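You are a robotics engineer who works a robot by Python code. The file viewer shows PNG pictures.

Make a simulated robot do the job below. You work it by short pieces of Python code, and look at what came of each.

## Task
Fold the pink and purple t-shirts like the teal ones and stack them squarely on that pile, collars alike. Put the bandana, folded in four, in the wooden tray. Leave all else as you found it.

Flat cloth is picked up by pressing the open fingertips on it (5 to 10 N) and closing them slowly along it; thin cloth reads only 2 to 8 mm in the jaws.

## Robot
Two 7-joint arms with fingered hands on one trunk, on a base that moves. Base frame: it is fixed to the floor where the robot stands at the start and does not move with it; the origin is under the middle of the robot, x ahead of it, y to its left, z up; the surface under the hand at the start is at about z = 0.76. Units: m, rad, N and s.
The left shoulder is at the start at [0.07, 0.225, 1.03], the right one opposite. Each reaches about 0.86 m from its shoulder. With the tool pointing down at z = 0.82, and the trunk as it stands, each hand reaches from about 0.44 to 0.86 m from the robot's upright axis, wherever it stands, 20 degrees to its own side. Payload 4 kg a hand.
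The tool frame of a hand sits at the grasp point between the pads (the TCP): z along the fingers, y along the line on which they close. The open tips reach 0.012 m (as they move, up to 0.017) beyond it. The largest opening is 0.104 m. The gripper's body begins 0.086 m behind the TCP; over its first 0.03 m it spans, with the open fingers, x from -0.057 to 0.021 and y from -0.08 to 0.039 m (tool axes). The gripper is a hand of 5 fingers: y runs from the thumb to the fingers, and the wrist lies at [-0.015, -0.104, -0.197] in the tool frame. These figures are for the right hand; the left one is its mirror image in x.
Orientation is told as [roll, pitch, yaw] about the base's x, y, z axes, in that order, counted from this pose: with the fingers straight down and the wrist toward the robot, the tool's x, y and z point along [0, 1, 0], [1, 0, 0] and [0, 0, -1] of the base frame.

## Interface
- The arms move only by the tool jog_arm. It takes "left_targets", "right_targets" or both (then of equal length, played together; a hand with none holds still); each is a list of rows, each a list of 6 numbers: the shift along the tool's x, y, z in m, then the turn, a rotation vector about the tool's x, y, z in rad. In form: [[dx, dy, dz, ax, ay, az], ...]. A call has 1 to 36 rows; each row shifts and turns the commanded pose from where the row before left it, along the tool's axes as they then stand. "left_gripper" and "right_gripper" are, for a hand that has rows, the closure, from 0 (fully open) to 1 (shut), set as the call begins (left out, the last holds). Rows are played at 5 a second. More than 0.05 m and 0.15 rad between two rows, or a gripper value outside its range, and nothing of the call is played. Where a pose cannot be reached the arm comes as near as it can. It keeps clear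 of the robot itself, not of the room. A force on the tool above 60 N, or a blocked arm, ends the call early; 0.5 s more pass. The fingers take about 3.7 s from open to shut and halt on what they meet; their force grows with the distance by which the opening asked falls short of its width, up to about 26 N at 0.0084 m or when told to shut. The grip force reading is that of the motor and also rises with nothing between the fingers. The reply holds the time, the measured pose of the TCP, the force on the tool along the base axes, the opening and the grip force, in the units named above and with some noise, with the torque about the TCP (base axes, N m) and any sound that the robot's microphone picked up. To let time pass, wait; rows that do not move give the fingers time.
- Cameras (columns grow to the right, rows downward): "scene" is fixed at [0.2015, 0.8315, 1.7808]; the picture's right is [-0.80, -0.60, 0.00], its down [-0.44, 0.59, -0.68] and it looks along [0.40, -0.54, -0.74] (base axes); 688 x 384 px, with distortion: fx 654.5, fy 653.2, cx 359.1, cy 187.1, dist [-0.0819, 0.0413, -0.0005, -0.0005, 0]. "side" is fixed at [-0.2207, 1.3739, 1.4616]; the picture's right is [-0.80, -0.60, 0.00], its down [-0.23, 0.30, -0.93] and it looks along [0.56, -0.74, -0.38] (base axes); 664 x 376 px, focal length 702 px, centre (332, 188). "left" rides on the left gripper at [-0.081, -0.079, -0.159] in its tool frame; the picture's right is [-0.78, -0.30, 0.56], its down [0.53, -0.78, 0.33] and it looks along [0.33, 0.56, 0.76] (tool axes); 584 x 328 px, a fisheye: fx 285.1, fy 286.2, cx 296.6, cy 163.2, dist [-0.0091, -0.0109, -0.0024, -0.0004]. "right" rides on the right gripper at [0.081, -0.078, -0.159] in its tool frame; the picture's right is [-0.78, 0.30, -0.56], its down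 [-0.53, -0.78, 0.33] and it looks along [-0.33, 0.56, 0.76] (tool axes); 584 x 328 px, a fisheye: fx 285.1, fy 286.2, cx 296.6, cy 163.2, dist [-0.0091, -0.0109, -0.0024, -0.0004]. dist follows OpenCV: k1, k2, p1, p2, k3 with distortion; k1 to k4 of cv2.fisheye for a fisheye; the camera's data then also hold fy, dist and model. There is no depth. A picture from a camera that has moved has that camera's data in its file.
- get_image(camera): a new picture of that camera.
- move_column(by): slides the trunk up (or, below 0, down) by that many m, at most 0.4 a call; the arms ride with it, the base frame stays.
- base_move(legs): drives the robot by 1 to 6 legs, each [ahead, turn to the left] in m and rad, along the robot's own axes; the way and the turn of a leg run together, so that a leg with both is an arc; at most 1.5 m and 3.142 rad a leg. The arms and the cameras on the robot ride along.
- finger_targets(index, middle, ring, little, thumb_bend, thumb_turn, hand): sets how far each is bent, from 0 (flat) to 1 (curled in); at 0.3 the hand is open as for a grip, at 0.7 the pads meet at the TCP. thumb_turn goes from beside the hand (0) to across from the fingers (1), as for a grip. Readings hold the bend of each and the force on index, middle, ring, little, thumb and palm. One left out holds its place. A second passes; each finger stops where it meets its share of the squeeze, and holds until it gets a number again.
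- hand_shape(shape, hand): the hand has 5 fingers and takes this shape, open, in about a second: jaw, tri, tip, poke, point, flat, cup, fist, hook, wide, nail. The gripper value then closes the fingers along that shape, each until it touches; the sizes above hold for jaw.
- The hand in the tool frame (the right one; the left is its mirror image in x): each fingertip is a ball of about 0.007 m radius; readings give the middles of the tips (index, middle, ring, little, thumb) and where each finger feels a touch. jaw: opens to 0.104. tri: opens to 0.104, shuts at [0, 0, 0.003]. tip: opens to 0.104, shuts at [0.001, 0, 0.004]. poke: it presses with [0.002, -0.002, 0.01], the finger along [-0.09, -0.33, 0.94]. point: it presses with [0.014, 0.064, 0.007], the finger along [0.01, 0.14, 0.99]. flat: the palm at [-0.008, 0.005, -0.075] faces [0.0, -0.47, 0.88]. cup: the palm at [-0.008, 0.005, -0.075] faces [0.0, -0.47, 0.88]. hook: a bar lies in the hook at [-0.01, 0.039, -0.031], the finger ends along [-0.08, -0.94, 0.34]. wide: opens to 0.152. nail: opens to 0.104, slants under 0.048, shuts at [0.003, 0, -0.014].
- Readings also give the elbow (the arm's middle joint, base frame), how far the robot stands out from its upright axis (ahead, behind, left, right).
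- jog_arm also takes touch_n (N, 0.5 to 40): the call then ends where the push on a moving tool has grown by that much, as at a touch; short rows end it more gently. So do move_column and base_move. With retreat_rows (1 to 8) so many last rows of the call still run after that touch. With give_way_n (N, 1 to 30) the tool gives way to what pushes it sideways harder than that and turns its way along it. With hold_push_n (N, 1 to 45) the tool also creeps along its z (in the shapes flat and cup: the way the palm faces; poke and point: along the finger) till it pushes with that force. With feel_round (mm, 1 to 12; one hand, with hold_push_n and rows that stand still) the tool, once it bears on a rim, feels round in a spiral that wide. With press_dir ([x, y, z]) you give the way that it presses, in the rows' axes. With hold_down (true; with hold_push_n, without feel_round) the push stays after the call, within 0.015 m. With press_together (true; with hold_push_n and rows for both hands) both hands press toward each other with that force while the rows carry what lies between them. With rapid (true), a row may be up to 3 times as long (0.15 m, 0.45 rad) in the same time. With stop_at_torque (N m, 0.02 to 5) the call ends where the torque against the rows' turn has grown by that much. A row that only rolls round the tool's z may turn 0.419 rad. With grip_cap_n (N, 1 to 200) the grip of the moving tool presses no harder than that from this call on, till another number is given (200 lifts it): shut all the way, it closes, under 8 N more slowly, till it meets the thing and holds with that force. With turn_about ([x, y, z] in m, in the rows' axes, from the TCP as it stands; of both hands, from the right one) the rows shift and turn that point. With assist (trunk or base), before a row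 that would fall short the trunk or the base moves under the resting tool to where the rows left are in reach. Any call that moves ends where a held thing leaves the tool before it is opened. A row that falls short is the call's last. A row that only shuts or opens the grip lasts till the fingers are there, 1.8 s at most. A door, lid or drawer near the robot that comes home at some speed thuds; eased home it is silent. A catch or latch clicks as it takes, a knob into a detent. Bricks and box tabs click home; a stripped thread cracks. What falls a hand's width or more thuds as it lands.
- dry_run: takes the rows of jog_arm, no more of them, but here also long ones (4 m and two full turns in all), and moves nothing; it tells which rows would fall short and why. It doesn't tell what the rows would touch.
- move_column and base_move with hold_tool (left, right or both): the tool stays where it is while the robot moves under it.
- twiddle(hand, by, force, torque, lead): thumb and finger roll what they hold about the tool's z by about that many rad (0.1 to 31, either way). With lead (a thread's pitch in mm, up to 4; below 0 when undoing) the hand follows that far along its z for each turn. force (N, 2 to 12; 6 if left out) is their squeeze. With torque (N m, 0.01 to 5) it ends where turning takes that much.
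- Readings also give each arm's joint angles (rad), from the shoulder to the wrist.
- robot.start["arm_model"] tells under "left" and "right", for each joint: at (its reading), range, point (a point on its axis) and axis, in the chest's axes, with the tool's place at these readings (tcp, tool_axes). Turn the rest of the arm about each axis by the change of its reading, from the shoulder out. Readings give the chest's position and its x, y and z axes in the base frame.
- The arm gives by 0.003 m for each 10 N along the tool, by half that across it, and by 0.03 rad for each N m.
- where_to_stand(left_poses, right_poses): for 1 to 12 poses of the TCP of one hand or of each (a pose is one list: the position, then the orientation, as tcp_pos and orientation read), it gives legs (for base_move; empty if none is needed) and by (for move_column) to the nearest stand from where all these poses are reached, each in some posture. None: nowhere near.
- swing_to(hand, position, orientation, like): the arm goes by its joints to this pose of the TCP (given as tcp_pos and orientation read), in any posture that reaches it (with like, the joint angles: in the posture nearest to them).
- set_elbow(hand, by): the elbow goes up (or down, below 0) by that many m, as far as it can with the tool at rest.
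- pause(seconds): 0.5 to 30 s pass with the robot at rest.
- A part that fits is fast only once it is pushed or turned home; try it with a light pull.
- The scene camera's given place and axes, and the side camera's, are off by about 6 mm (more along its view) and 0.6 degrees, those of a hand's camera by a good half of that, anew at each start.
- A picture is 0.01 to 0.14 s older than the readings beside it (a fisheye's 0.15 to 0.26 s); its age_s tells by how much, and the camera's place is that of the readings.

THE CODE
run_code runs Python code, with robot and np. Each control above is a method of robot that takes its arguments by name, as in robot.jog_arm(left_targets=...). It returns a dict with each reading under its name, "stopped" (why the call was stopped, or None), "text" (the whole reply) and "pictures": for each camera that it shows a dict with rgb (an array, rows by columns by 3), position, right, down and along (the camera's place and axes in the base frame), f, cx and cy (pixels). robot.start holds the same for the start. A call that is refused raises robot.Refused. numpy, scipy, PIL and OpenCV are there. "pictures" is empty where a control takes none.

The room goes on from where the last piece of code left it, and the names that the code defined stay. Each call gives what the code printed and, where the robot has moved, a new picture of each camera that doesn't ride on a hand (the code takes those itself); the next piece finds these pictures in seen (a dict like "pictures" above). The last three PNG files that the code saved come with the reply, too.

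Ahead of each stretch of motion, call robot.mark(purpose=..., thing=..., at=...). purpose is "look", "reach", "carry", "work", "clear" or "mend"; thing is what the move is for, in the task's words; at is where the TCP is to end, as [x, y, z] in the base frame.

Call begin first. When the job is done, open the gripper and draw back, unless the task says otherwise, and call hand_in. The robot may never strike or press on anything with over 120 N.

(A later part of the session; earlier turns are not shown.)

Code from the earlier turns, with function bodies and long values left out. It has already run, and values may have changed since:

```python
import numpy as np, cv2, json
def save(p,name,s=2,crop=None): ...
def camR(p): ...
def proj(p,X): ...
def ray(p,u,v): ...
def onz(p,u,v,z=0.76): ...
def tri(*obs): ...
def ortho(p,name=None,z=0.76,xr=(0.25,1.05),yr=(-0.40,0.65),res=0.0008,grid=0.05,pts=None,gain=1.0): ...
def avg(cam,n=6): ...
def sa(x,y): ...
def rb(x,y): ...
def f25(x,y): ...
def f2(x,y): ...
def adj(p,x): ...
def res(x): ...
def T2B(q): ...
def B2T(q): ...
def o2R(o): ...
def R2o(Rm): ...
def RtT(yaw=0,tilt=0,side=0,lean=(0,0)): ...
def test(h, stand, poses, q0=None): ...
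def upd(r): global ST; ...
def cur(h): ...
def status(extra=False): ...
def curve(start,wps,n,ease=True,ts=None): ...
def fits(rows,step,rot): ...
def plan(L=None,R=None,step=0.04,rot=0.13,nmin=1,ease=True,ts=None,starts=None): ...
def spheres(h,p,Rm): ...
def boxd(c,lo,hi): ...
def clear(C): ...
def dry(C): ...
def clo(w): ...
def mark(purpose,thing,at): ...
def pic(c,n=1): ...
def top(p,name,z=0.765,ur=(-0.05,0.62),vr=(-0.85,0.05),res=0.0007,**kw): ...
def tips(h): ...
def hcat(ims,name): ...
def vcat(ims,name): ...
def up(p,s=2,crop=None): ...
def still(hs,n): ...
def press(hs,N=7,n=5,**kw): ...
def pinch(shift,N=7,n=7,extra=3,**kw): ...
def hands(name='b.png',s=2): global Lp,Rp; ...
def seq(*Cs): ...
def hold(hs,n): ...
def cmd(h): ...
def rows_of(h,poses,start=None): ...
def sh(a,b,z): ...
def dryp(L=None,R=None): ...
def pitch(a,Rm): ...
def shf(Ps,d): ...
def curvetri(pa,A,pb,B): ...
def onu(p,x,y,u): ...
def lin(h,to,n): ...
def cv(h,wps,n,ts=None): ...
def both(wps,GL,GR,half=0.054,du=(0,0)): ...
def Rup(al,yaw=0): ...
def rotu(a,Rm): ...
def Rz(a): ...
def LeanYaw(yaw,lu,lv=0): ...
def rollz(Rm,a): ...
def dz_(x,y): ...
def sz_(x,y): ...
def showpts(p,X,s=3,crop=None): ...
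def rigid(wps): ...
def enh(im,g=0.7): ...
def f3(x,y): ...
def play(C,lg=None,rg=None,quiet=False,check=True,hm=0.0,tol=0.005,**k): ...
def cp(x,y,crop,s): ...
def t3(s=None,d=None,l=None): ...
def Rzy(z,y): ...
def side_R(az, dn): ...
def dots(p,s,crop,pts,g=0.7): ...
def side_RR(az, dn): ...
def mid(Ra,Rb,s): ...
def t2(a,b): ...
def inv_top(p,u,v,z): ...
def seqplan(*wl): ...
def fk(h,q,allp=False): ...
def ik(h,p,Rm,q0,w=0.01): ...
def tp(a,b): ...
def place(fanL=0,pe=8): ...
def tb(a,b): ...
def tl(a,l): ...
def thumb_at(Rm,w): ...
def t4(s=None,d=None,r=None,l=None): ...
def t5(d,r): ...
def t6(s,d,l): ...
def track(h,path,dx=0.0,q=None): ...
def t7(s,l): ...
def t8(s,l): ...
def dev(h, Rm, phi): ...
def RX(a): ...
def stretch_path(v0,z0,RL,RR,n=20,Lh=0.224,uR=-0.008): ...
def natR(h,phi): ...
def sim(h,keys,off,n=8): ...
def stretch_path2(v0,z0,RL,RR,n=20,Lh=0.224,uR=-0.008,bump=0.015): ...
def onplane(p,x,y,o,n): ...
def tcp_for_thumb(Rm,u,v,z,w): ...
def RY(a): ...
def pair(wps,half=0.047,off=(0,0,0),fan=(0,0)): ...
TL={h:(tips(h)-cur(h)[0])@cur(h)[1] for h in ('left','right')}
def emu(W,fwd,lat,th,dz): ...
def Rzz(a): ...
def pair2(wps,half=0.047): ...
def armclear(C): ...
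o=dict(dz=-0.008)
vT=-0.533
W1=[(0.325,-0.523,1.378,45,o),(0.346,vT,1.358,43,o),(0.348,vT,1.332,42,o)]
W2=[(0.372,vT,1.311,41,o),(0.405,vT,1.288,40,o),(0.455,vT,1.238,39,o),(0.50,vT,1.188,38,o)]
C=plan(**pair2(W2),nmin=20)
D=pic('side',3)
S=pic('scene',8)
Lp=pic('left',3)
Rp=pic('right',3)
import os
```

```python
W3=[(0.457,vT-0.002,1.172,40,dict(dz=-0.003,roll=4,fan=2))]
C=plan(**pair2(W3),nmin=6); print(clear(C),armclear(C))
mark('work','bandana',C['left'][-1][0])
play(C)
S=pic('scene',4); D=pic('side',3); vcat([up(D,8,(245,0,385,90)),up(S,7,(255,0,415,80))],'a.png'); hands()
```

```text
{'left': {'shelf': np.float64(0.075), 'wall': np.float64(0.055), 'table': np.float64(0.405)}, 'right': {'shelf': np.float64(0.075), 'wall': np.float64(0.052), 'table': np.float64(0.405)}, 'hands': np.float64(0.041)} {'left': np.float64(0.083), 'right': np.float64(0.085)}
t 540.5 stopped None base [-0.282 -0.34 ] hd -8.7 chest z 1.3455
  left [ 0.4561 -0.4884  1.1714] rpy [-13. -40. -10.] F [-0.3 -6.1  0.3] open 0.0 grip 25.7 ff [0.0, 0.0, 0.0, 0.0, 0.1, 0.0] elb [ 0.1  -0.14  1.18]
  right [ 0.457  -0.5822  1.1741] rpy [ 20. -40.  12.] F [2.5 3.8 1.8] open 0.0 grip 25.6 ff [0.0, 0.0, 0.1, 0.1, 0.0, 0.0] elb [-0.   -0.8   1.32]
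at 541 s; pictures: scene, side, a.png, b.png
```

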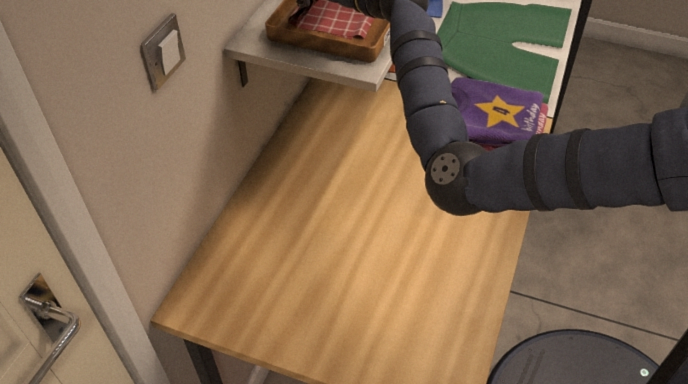

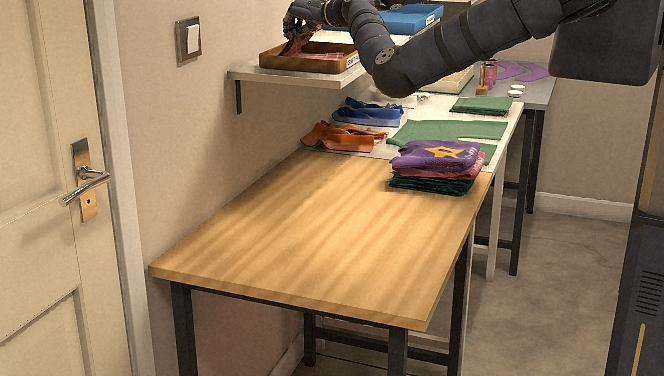

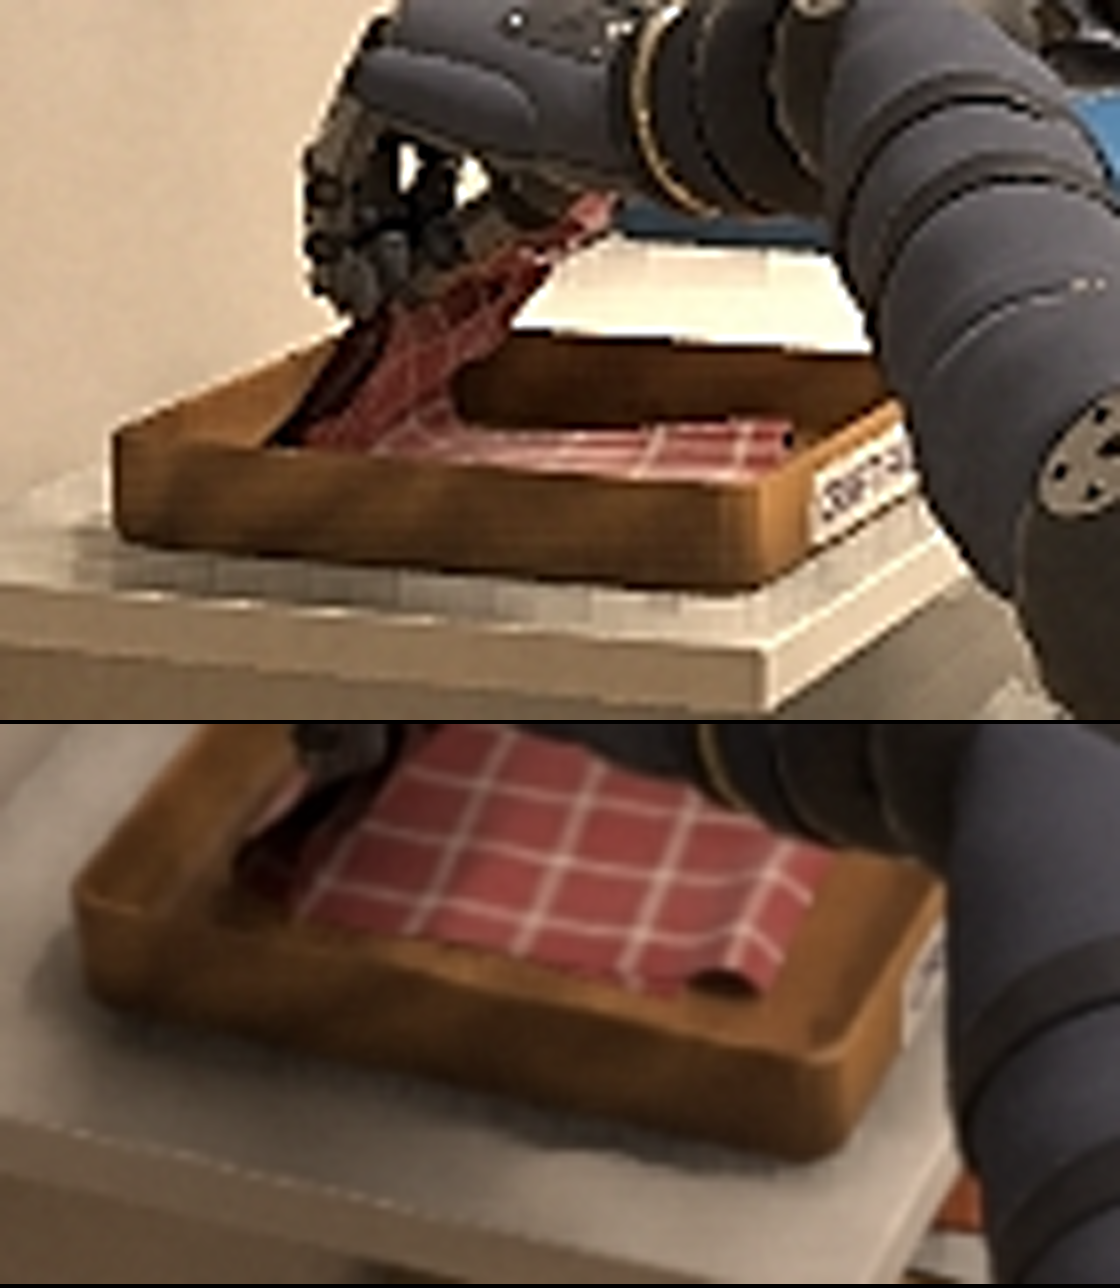

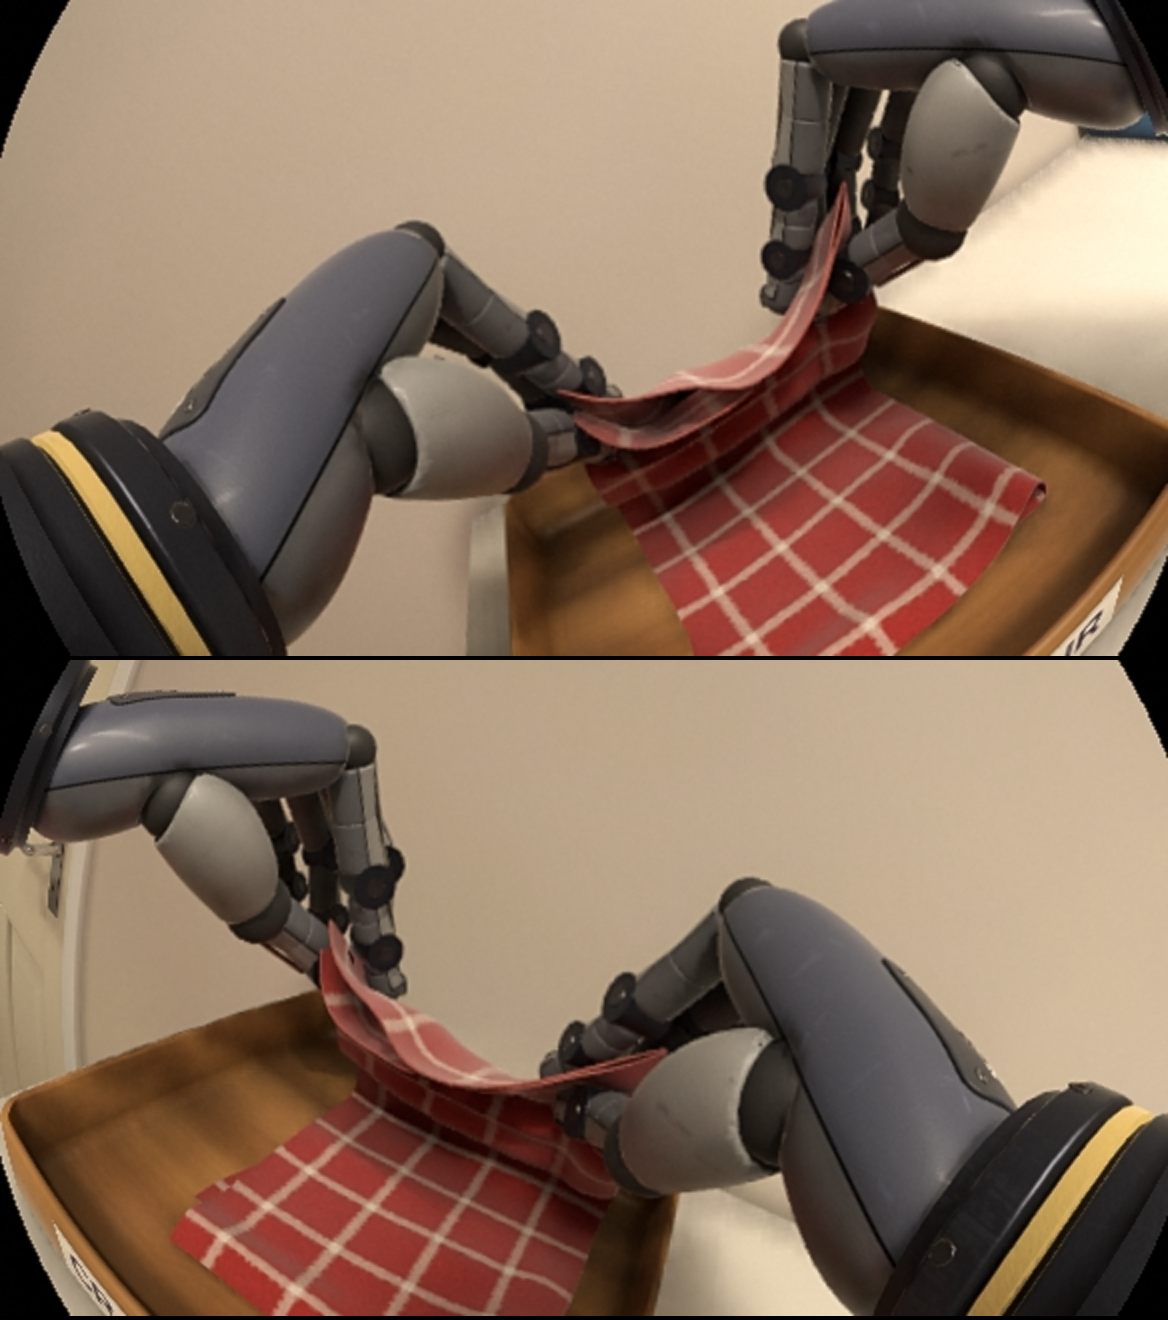

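```python
Lp=pic('left',4); Rp=pic('right',4)
vcat([enh(up(Rp,10,(70,230,190,328)))],'a.png')
hcat([top(S,'t1.png',z=1.102,ur=(0.3,0.56),vr=(-0.66,-0.41),res=0.0004),top(Lp,'t2.png',z=1.102,ur=(0.3,0.56),vr=(-0.66,-0.41),res=0.0004),top(Rp,'t3.png',z=1.102,ur=(0.3,0.56),vr=(-0.66,-0.41),res=0.0004)],'c.png')
for f in ('t1.png','t2.png','t3.png'): os.remove(f)
```

```text
at 541 s; pictures: a.png, c.png
```

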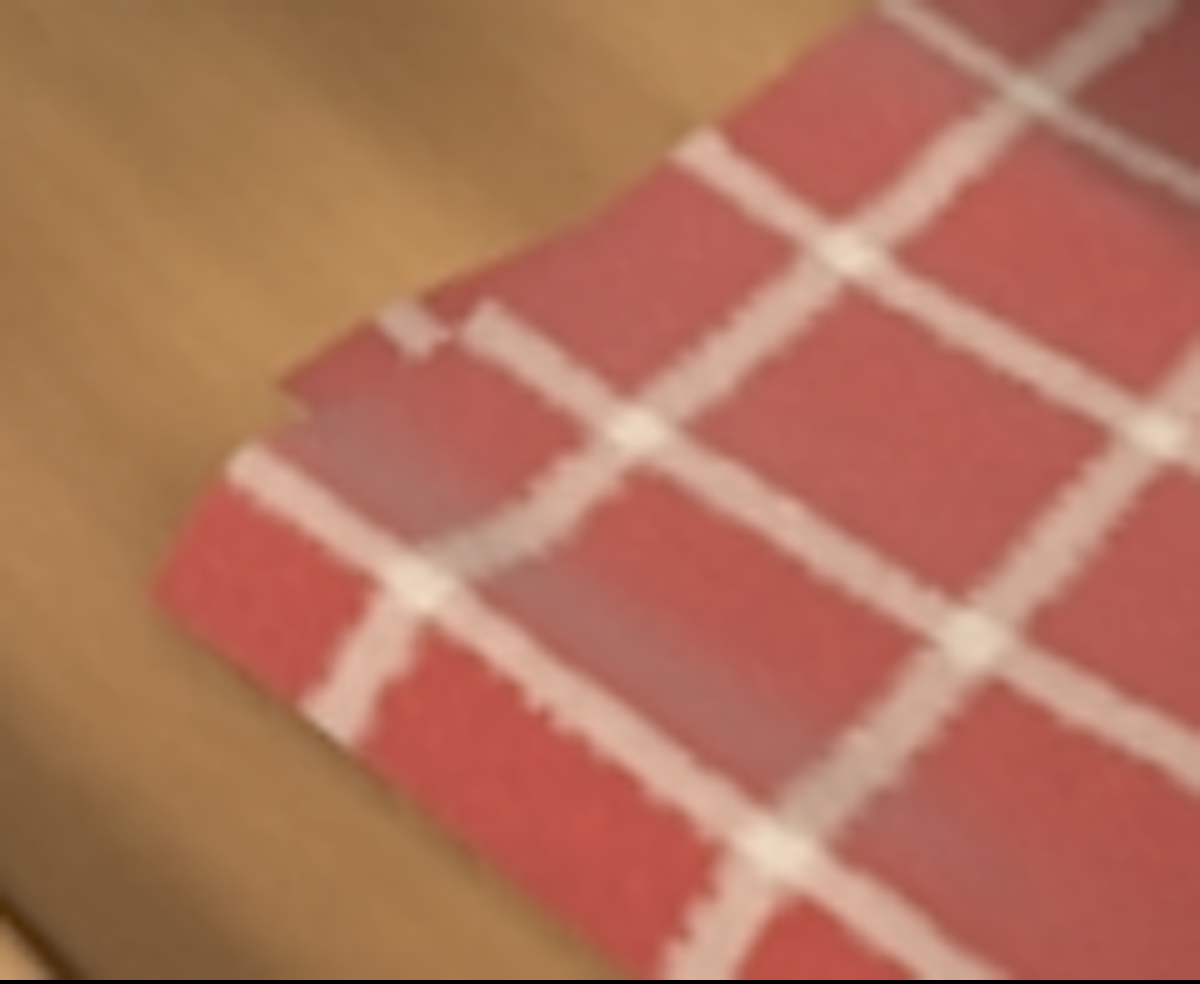

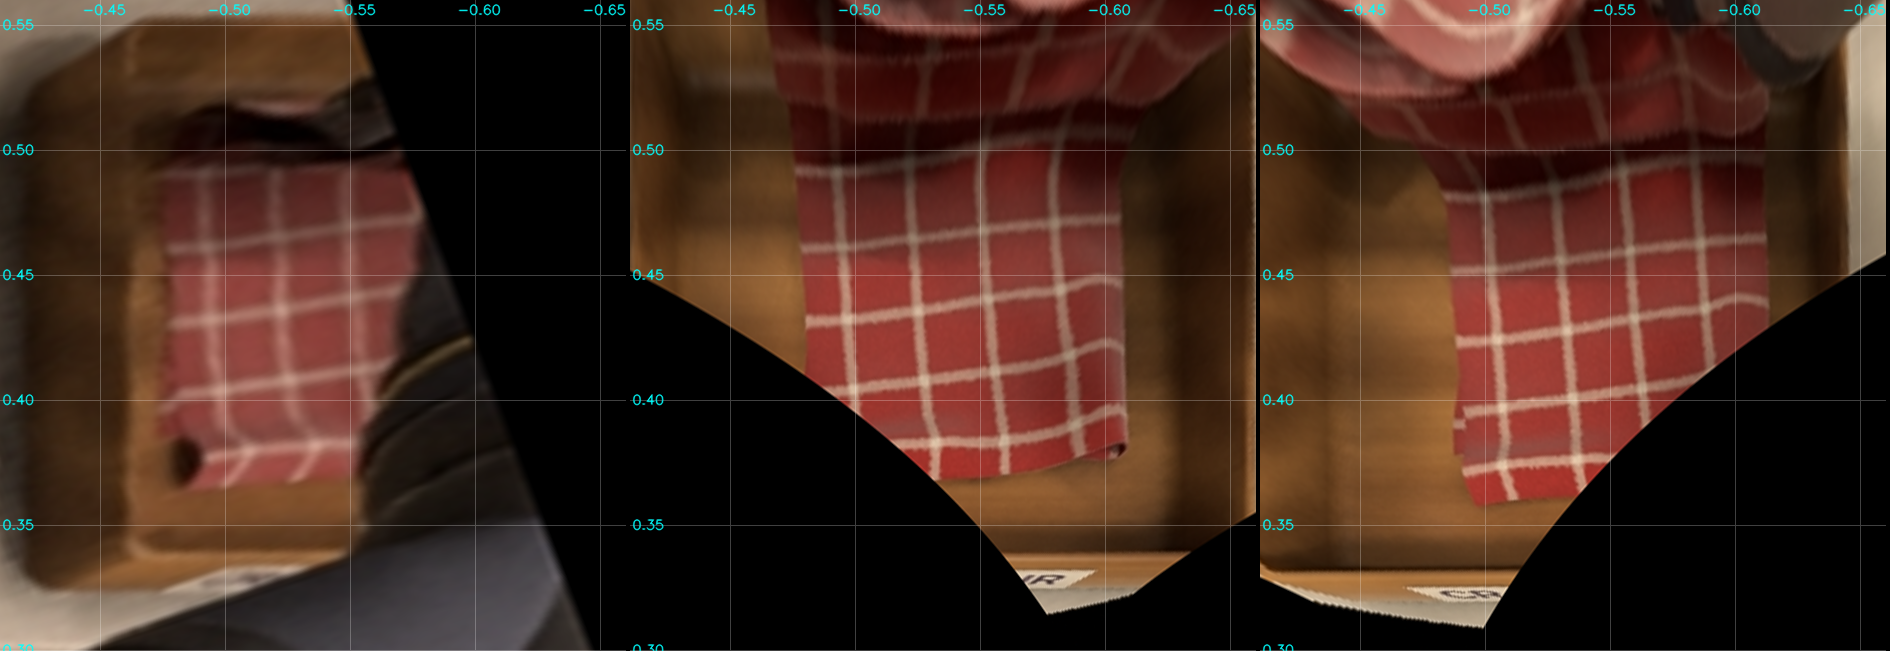

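```python
W4=[(0.434,-0.538,1.147,41,dict(roll=9,fan=4.5,half=0.0475,du=-0.002)),(0.412,-0.540,1.131,42,dict(roll=12,fan=6,half=0.048,du=-0.004))]
C=plan(**pair2(W4),nmin=8); print(clear(C),armclear(C),dryp(C['left'],C['right']))
for h in C: print(np.round(C[h][-1][0]+TL[h]@C[h][-1][1].T,3).tolist(), np.round(C[h][-1][0]+C[h][-1][1]@np.array([0,-0.037,-0.04]),3), np.round(C[h][-1][0]+C[h][-1][1]@np.array([0,-0.045,-0.07]),3))
mark('work','bandana',C['left'][-1][0])
play(C,check=True)
S=pic('scene',4); D=pic('side',3); vcat([up(D,8,(245,0,385,90)),up(S,7,(255,0,415,80))],'a.png'); hands()
```

```text
{'left': {'shelf': np.float64(0.036), 'wall': np.float64(0.098), 'table': np.float64(0.366)}, 'right': {'shelf': np.float64(0.035), 'wall': np.float64(0.094), 'table': np.float64(0.365)}, 'hands': np.float64(0.041)} {'left': np.float64(0.078), 'right': np.float64(0.079)} every row is in reach
[[0.413, -0.503, 1.13], [0.417, -0.487, 1.129], [0.42, -0.467, 1.128], [0.421, -0.45, 1.139], [0.41, -0.492, 1.126]] [ 0.36  -0.471  1.138] [ 0.337 -0.46   1.155]
[[0.417, -0.58, 1.131], [0.424, -0.596, 1.128], [0.427, -0.611, 1.127], [0.429, -0.629, 1.136], [0.414, -0.591, 1.127]] [ 0.367 -0.615  1.137] [ 0.346 -0.629  1.154]
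t 542.5 stopped None base [-0.282 -0.34 ] hd -8.7 chest z 1.3454
  left [ 0.4104 -0.4926  1.1307] rpy [ -2. -40. -22.] F [-0.5 -9.5  0. ] open 0.0 grip 26.4 ff [0.0, 0.0, 0.0, 0.0, 0.0, 0.0] elb [ 0.09 -0.12  1.16]
  right [ 0.4137 -0.5867  1.1308] rpy [  9. -41.  24.] F [0.9 5.5 2.4] open 0.0 grip 25.8 ff [0.1, 0.1, 0.0, 0.1, 0.0, 0.0] elb [-0.03 -0.82  1.29]
at 542 s; pictures: scene, side, a.png, b.png
```

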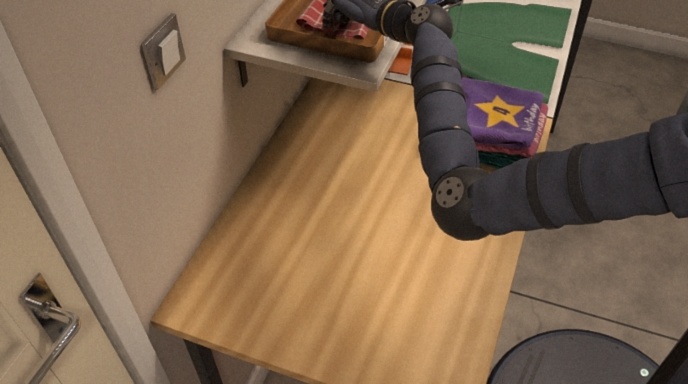

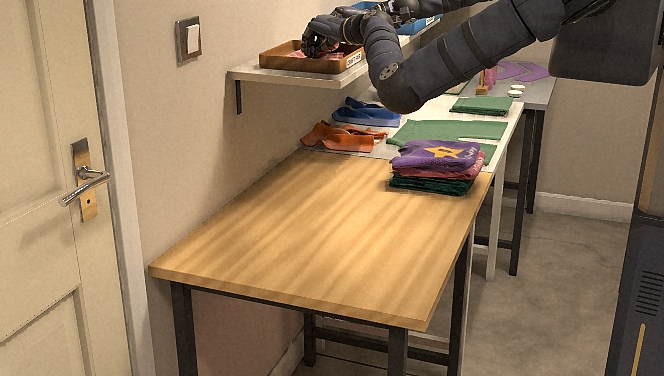

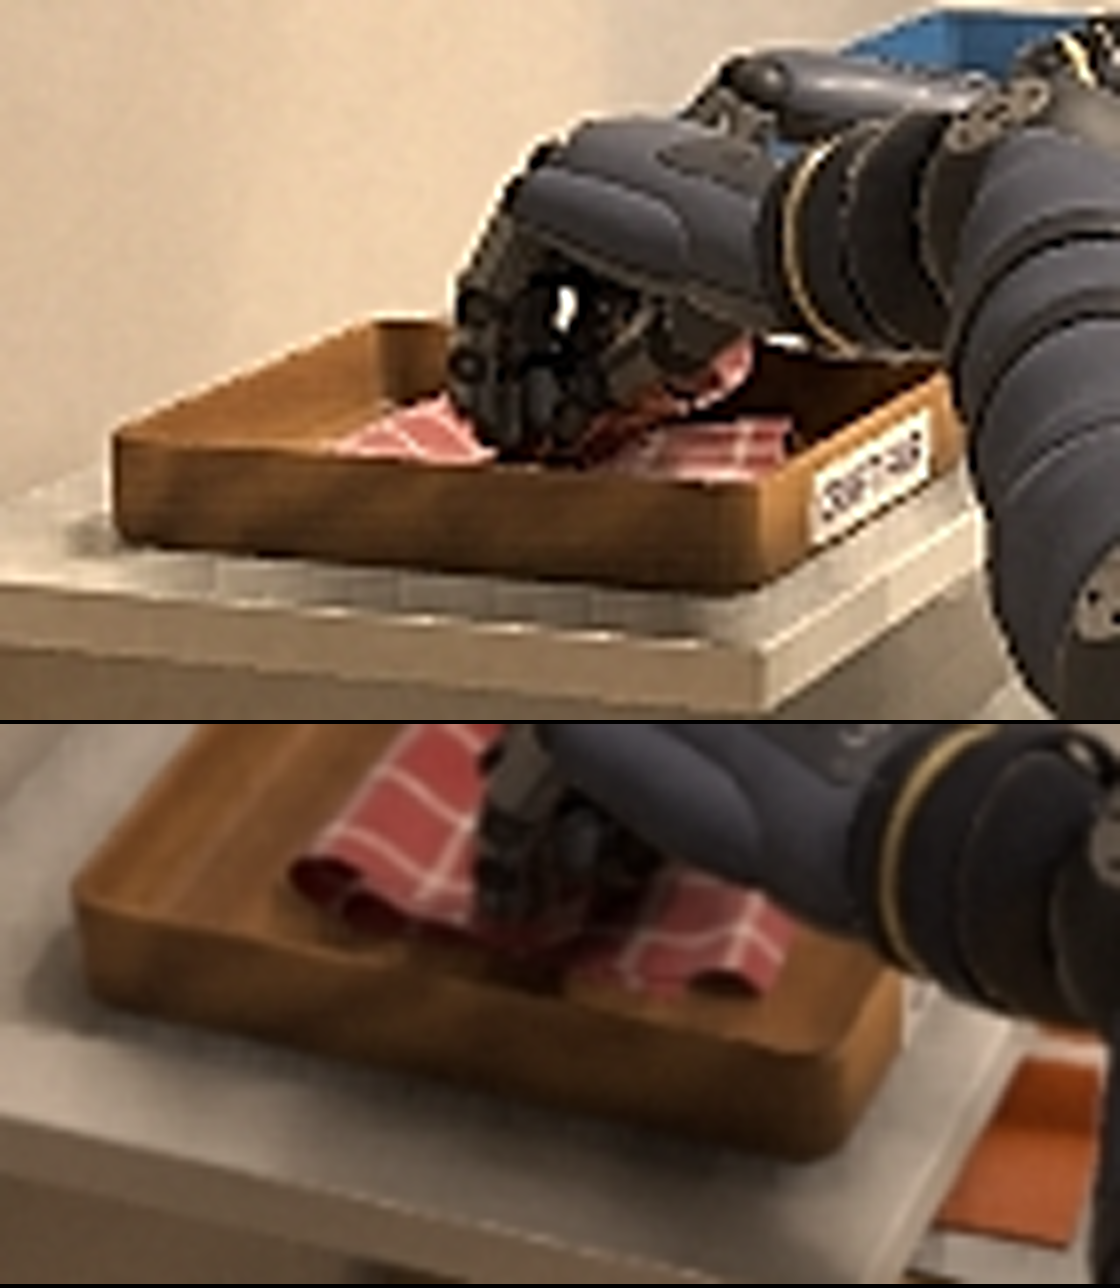

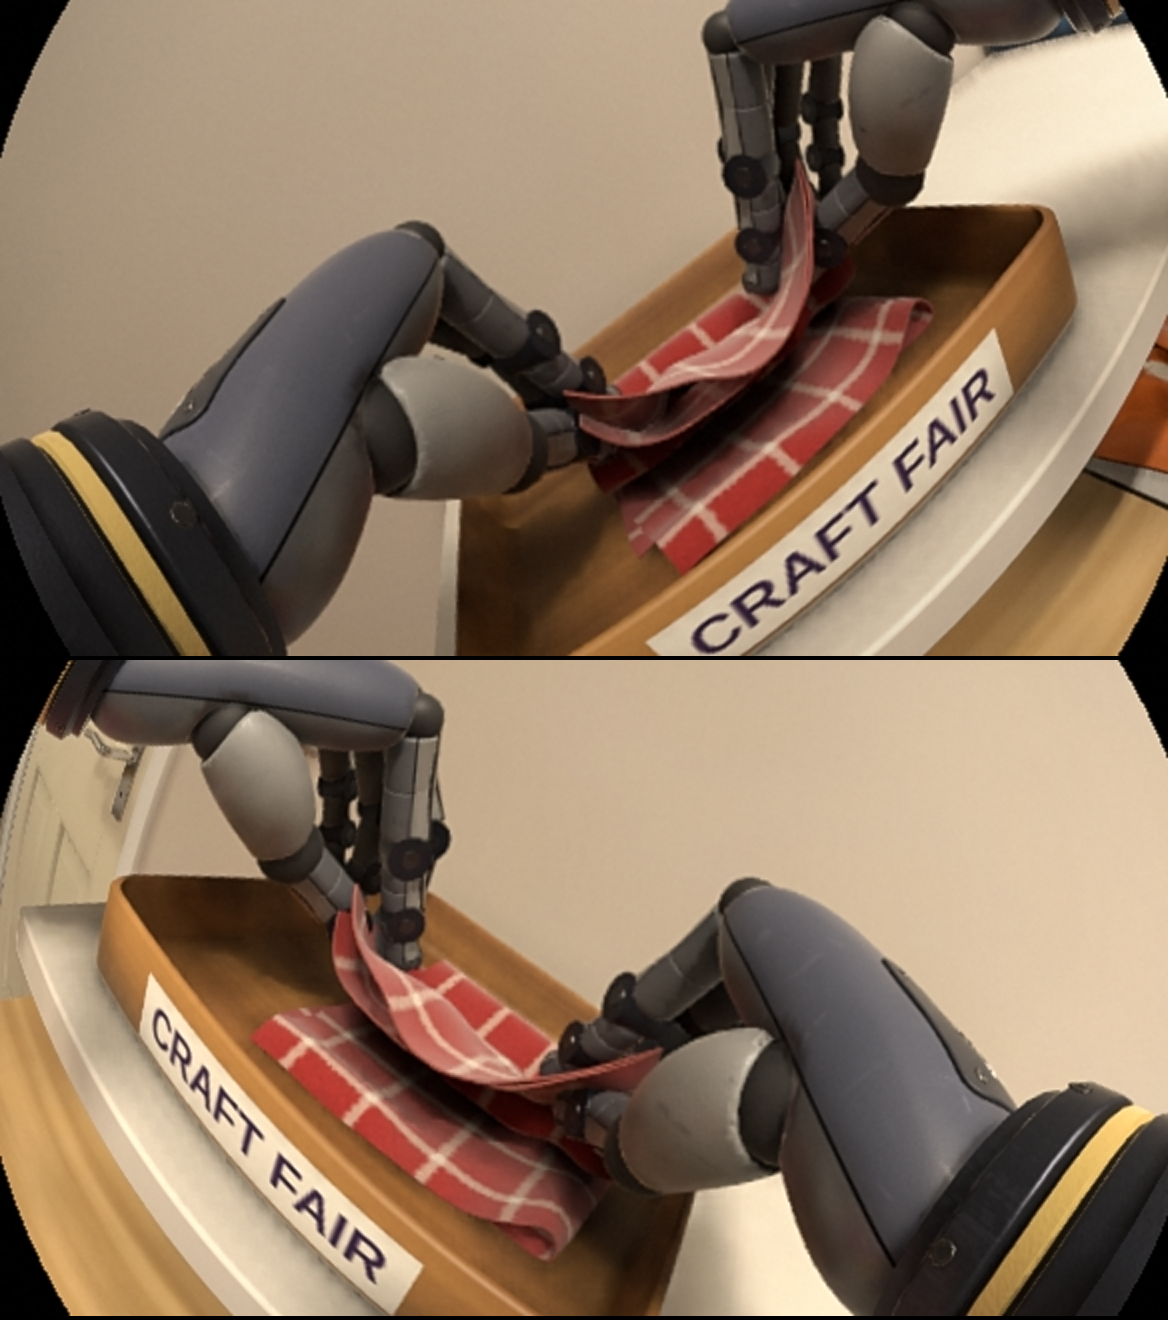

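```python
S=pic('scene',8)
top(S,'a.png',z=1.105,ur=(0.3,0.56),vr=(-0.60,-0.41),res=0.0003)
for a,b in [((568,392),(356,886)),((580,415),(337,912)),((800,160),(660,1050)),((680,572),(252,1038)),((930,310),(550,1258))]:
    print(tri((Lp,a[0]/2-0.25,a[1]/2-0.25),(Rp,b[0]/2-0.25,(b[1]-660)/2-0.25)))
```

```text
(array([ 0.3782, -0.4954,  1.1555]), [0.003, 0.003])
(array([ 0.3763, -0.4944,  1.147 ]), [0.0047, 0.0047])
(array([ 0.395 , -0.6005,  1.1635]), [0.0017, 0.0017])
(array([ 0.3667, -0.4873,  1.0916]), [0.004, 0.004])
(array([ 0.3803, -0.611 ,  1.0936]), [0.0027, 0.0027])
at 542 s; pictures: a.png
```

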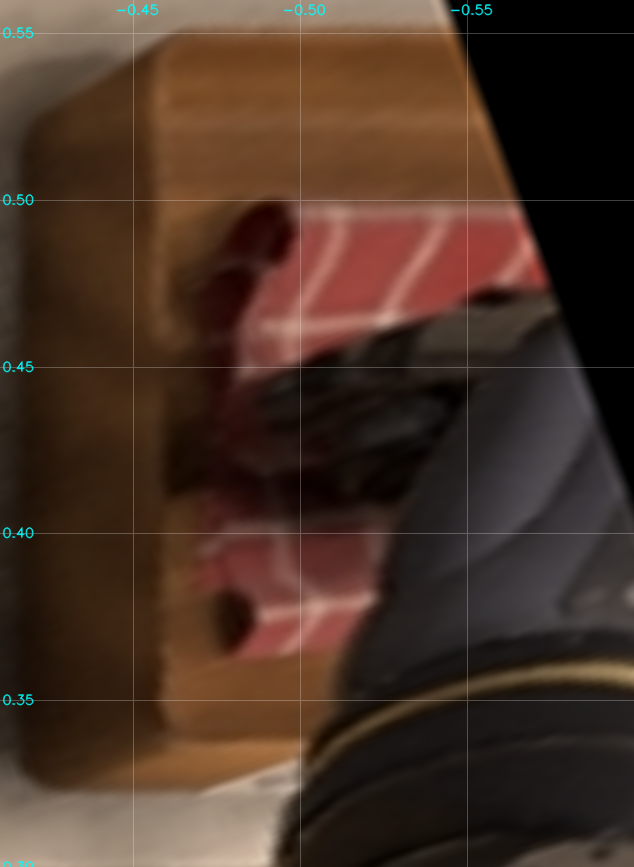

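```python
o2=dict(roll=12,fan=6,half=0.0455,du=-0.005)
C0=plan(**pair2([(0.413,-0.540,1.131,42,o2)]),nmin=4,ease=False)
W5=[(0.393,-0.540,1.134,41,o2),(0.372,-0.540,1.146,39,o2),(0.348,-0.540,1.175,38,dict(o2,half=0.05)),(0.31,-0.540,1.215,38,dict(o2,half=0.056))]
C1=plan(**pair2(W5),nmin=15,ts=np.array([0.26,0.52,0.77,1.0]),starts={h:C0[h][-1] for h in C0})
C=seq(C0,C1); print(clear(C),armclear(C),dryp(C['left'],C['right']))
def thumbclear(C,w):
    m=9
    for h in C:
        for p,Rm in C[h]:
            for loc,r in (((0,-0.008-w/2,0.003),0.008),((0,-0.010-w/2,-0.013),0.0095),((0,-0.024-w*0.25,-0.043),0.012),((0,-0.028-w*0.1,-0.068),0.018)):
                x=p+Rm@np.array(loc)
                for lo,hi in (((0.324,-0.638,1.09),(0.332,-0.432,1.126)),((0.324,-0.638,1.09),(0.537,-0.627,1.126)),((0.324,-0.44,1.09),(0.537,-0.432,1.126)),((0.324,-0.638,1.09),(0.537,-0.432,1.104))):
                    m=min(m,boxd(x,lo,hi)-r)
    return round(m,4)
print(thumbclear(C,0.022))
```

```text
{'left': {'shelf': np.float64(0.036), 'wall': np.float64(0.142), 'table': np.float64(0.366)}, 'right': {'shelf': np.float64(0.034), 'wall': np.float64(0.133), 'table': np.float64(0.364)}, 'hands': np.float64(0.039)} {'left': np.float64(0.081), 'right': np.float64(0.078)} every row is in reach
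0.0042
at 542 s; pictures: scene, side
```

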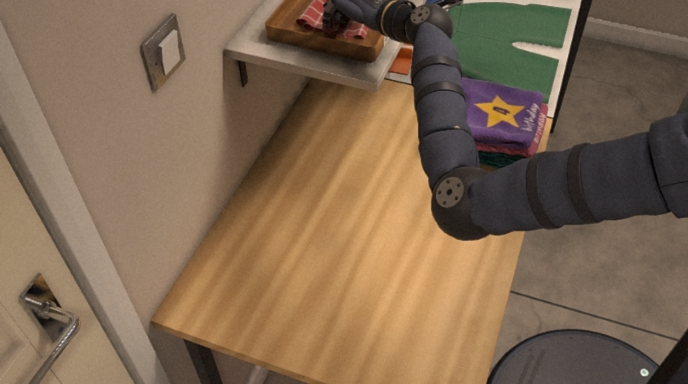

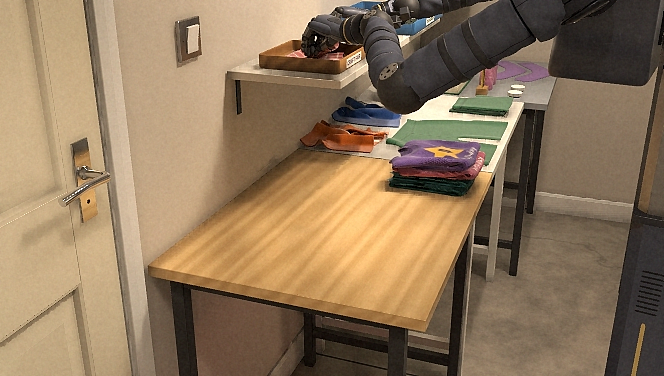

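```python
C1=plan(**pair2(W5[:2]),nmin=9,ts=np.array([0.5,1.0]),starts={h:C0[h][-1] for h in C0})
C=seq(C0,C1)
mark('clear','bandana',C['left'][-1][0])
play(C,lg=clo(0.022),rg=clo(0.022))
S=pic('scene',4); D=pic('side',3); vcat([up(D,8,(245,0,385,90)),up(S,7,(255,0,415,80))],'a.png'); hands()
```

```text
t 546.3 stopped None base [-0.282 -0.34 ] hd -8.7 chest z 1.3454
  left [ 0.3696 -0.491   1.1454] rpy [ -3. -38. -21.] F [ 0.3  0.6 -0.8] open 0.023 grip 0.1 ff [0.0, 0.1, 0.0, 0.1, 0.0, 0.0] elb [ 0.08 -0.12  1.15]
  right [ 0.3744 -0.5887  1.1457] rpy [ 10. -37.  22.] F [ 1.7 -0.9  1.8] open 0.0221 grip 0.0 ff [0.0, 0.0, 0.0, 0.0, 0.0, 0.0] elb [-0.06 -0.84  1.32]
at 546 s; pictures: scene, side, a.png, b.png
```

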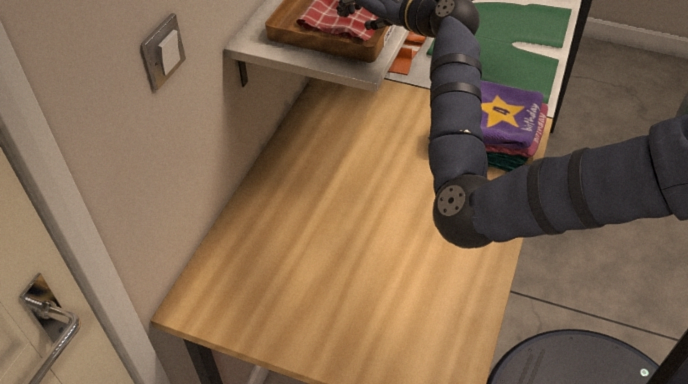

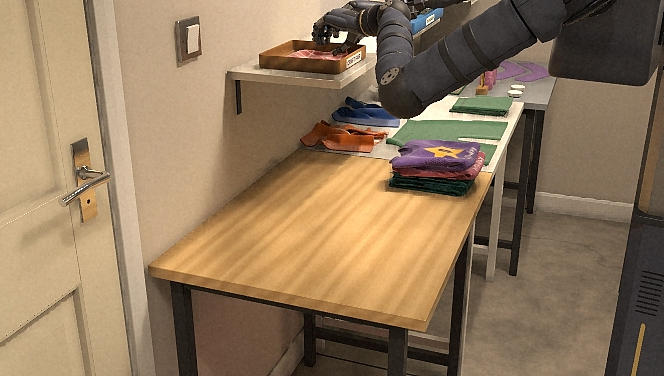

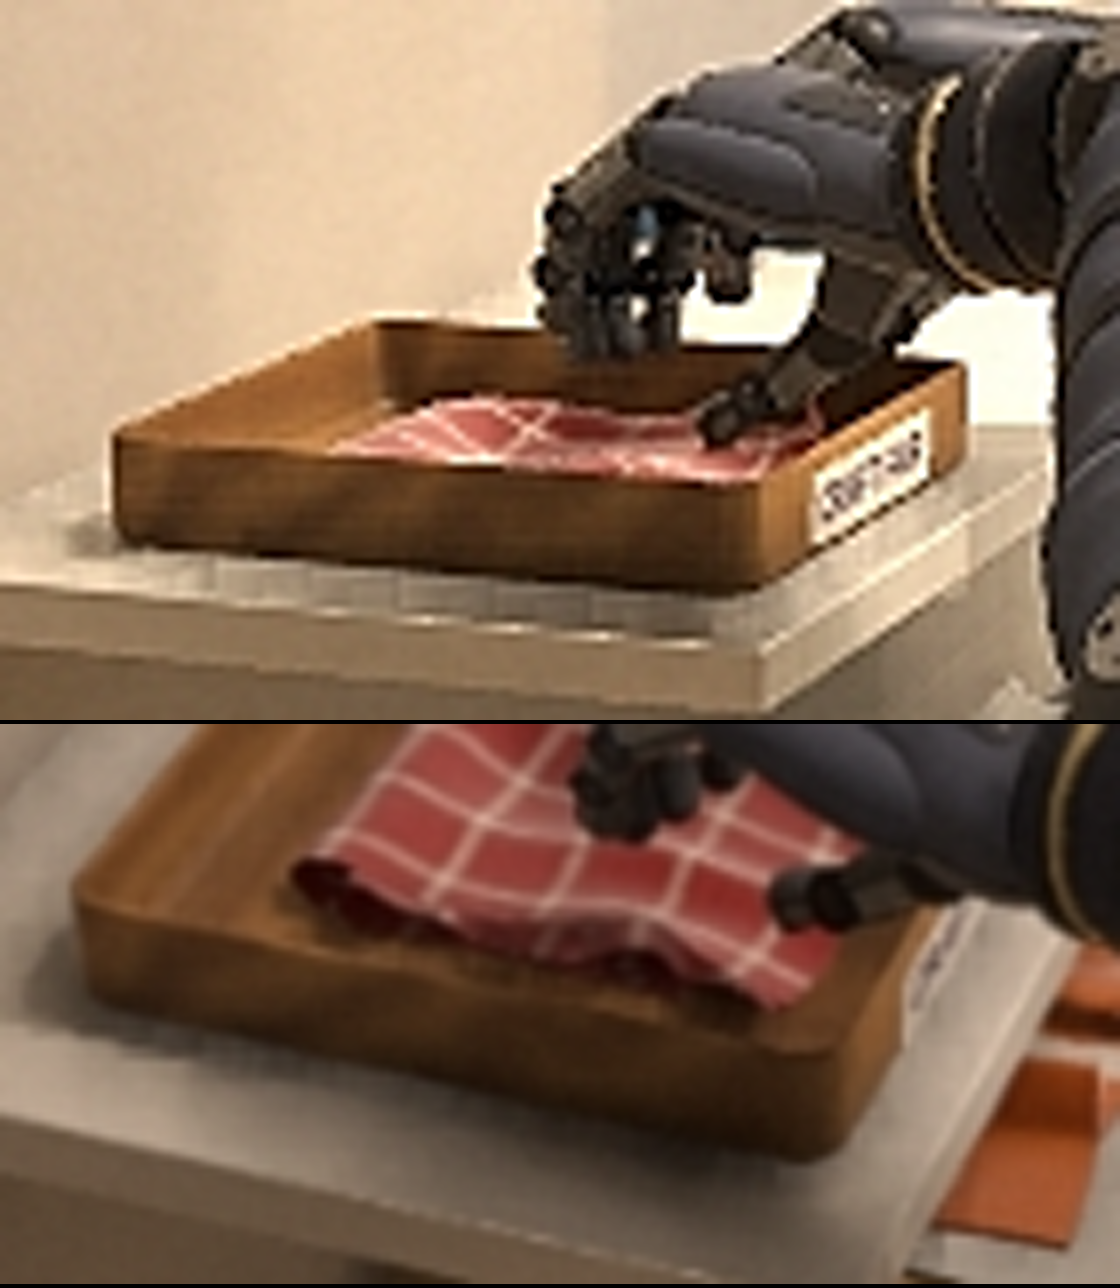

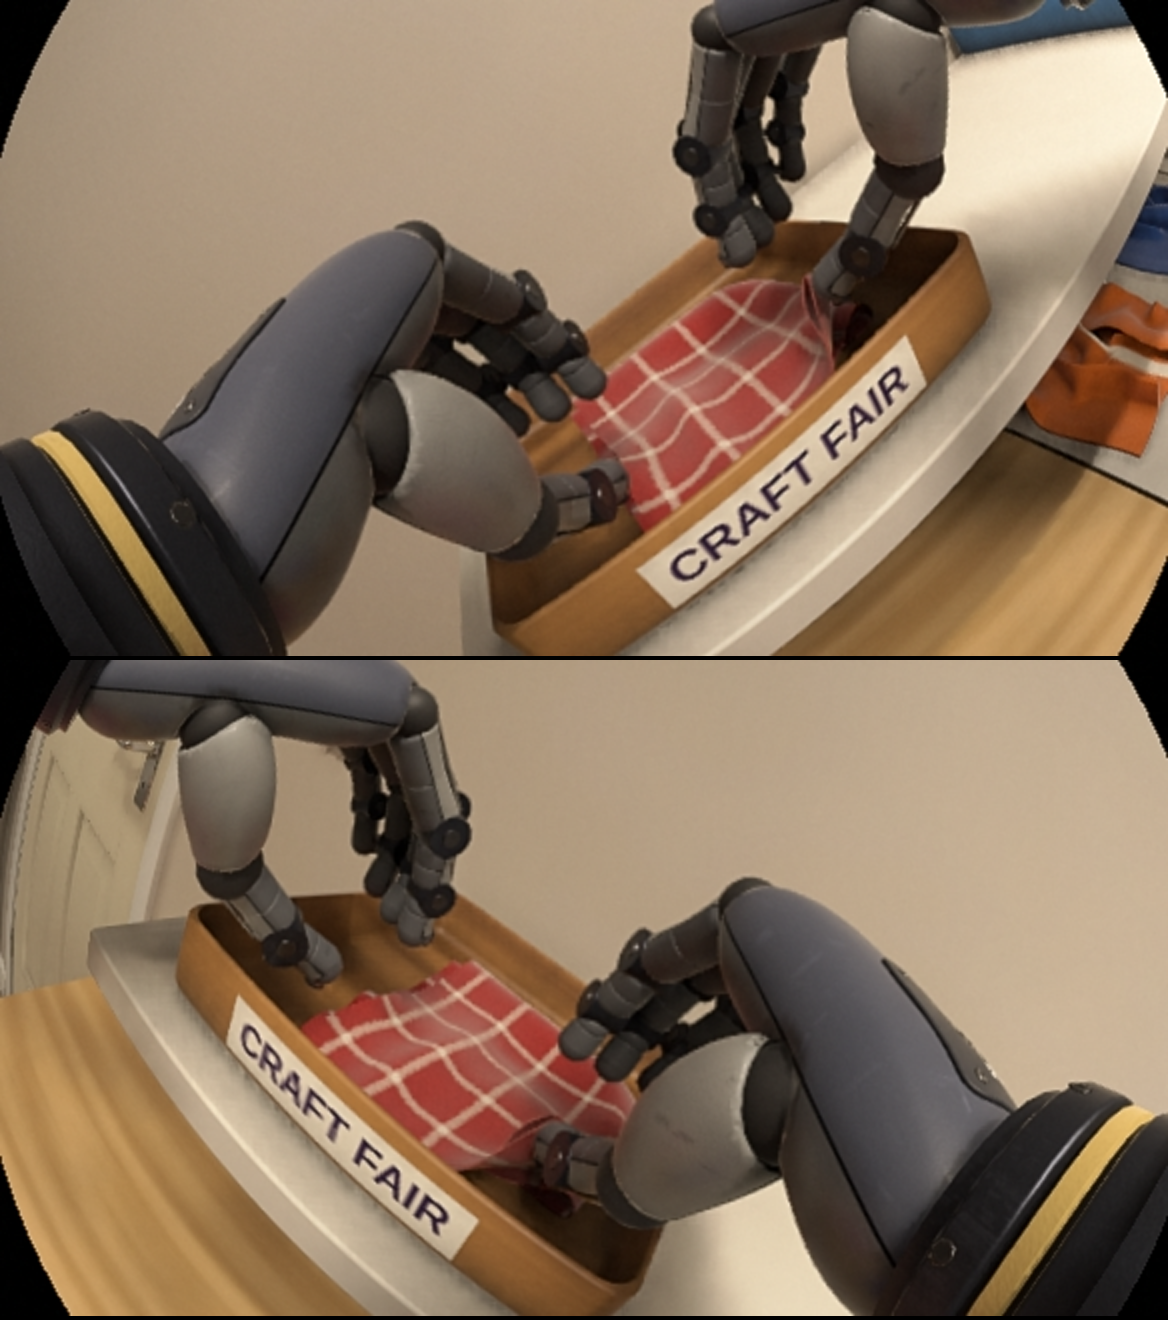

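```python
Lp=pic('left',4); Rp=pic('right',4)
vcat([enh(up(Lp,10,(365,110,475,200)),0.55),enh(up(Rp,10,(200,205,320,295)),0.55)],'a.png')
print(tips('right').round(3))
```

```text
[[ 0.387 -0.578  1.155]
 [ 0.396 -0.591  1.153]
 [ 0.402 -0.607  1.153]
 [ 0.404 -0.625  1.162]
 [ 0.362 -0.594  1.132]]
at 546 s; pictures: a.png
```

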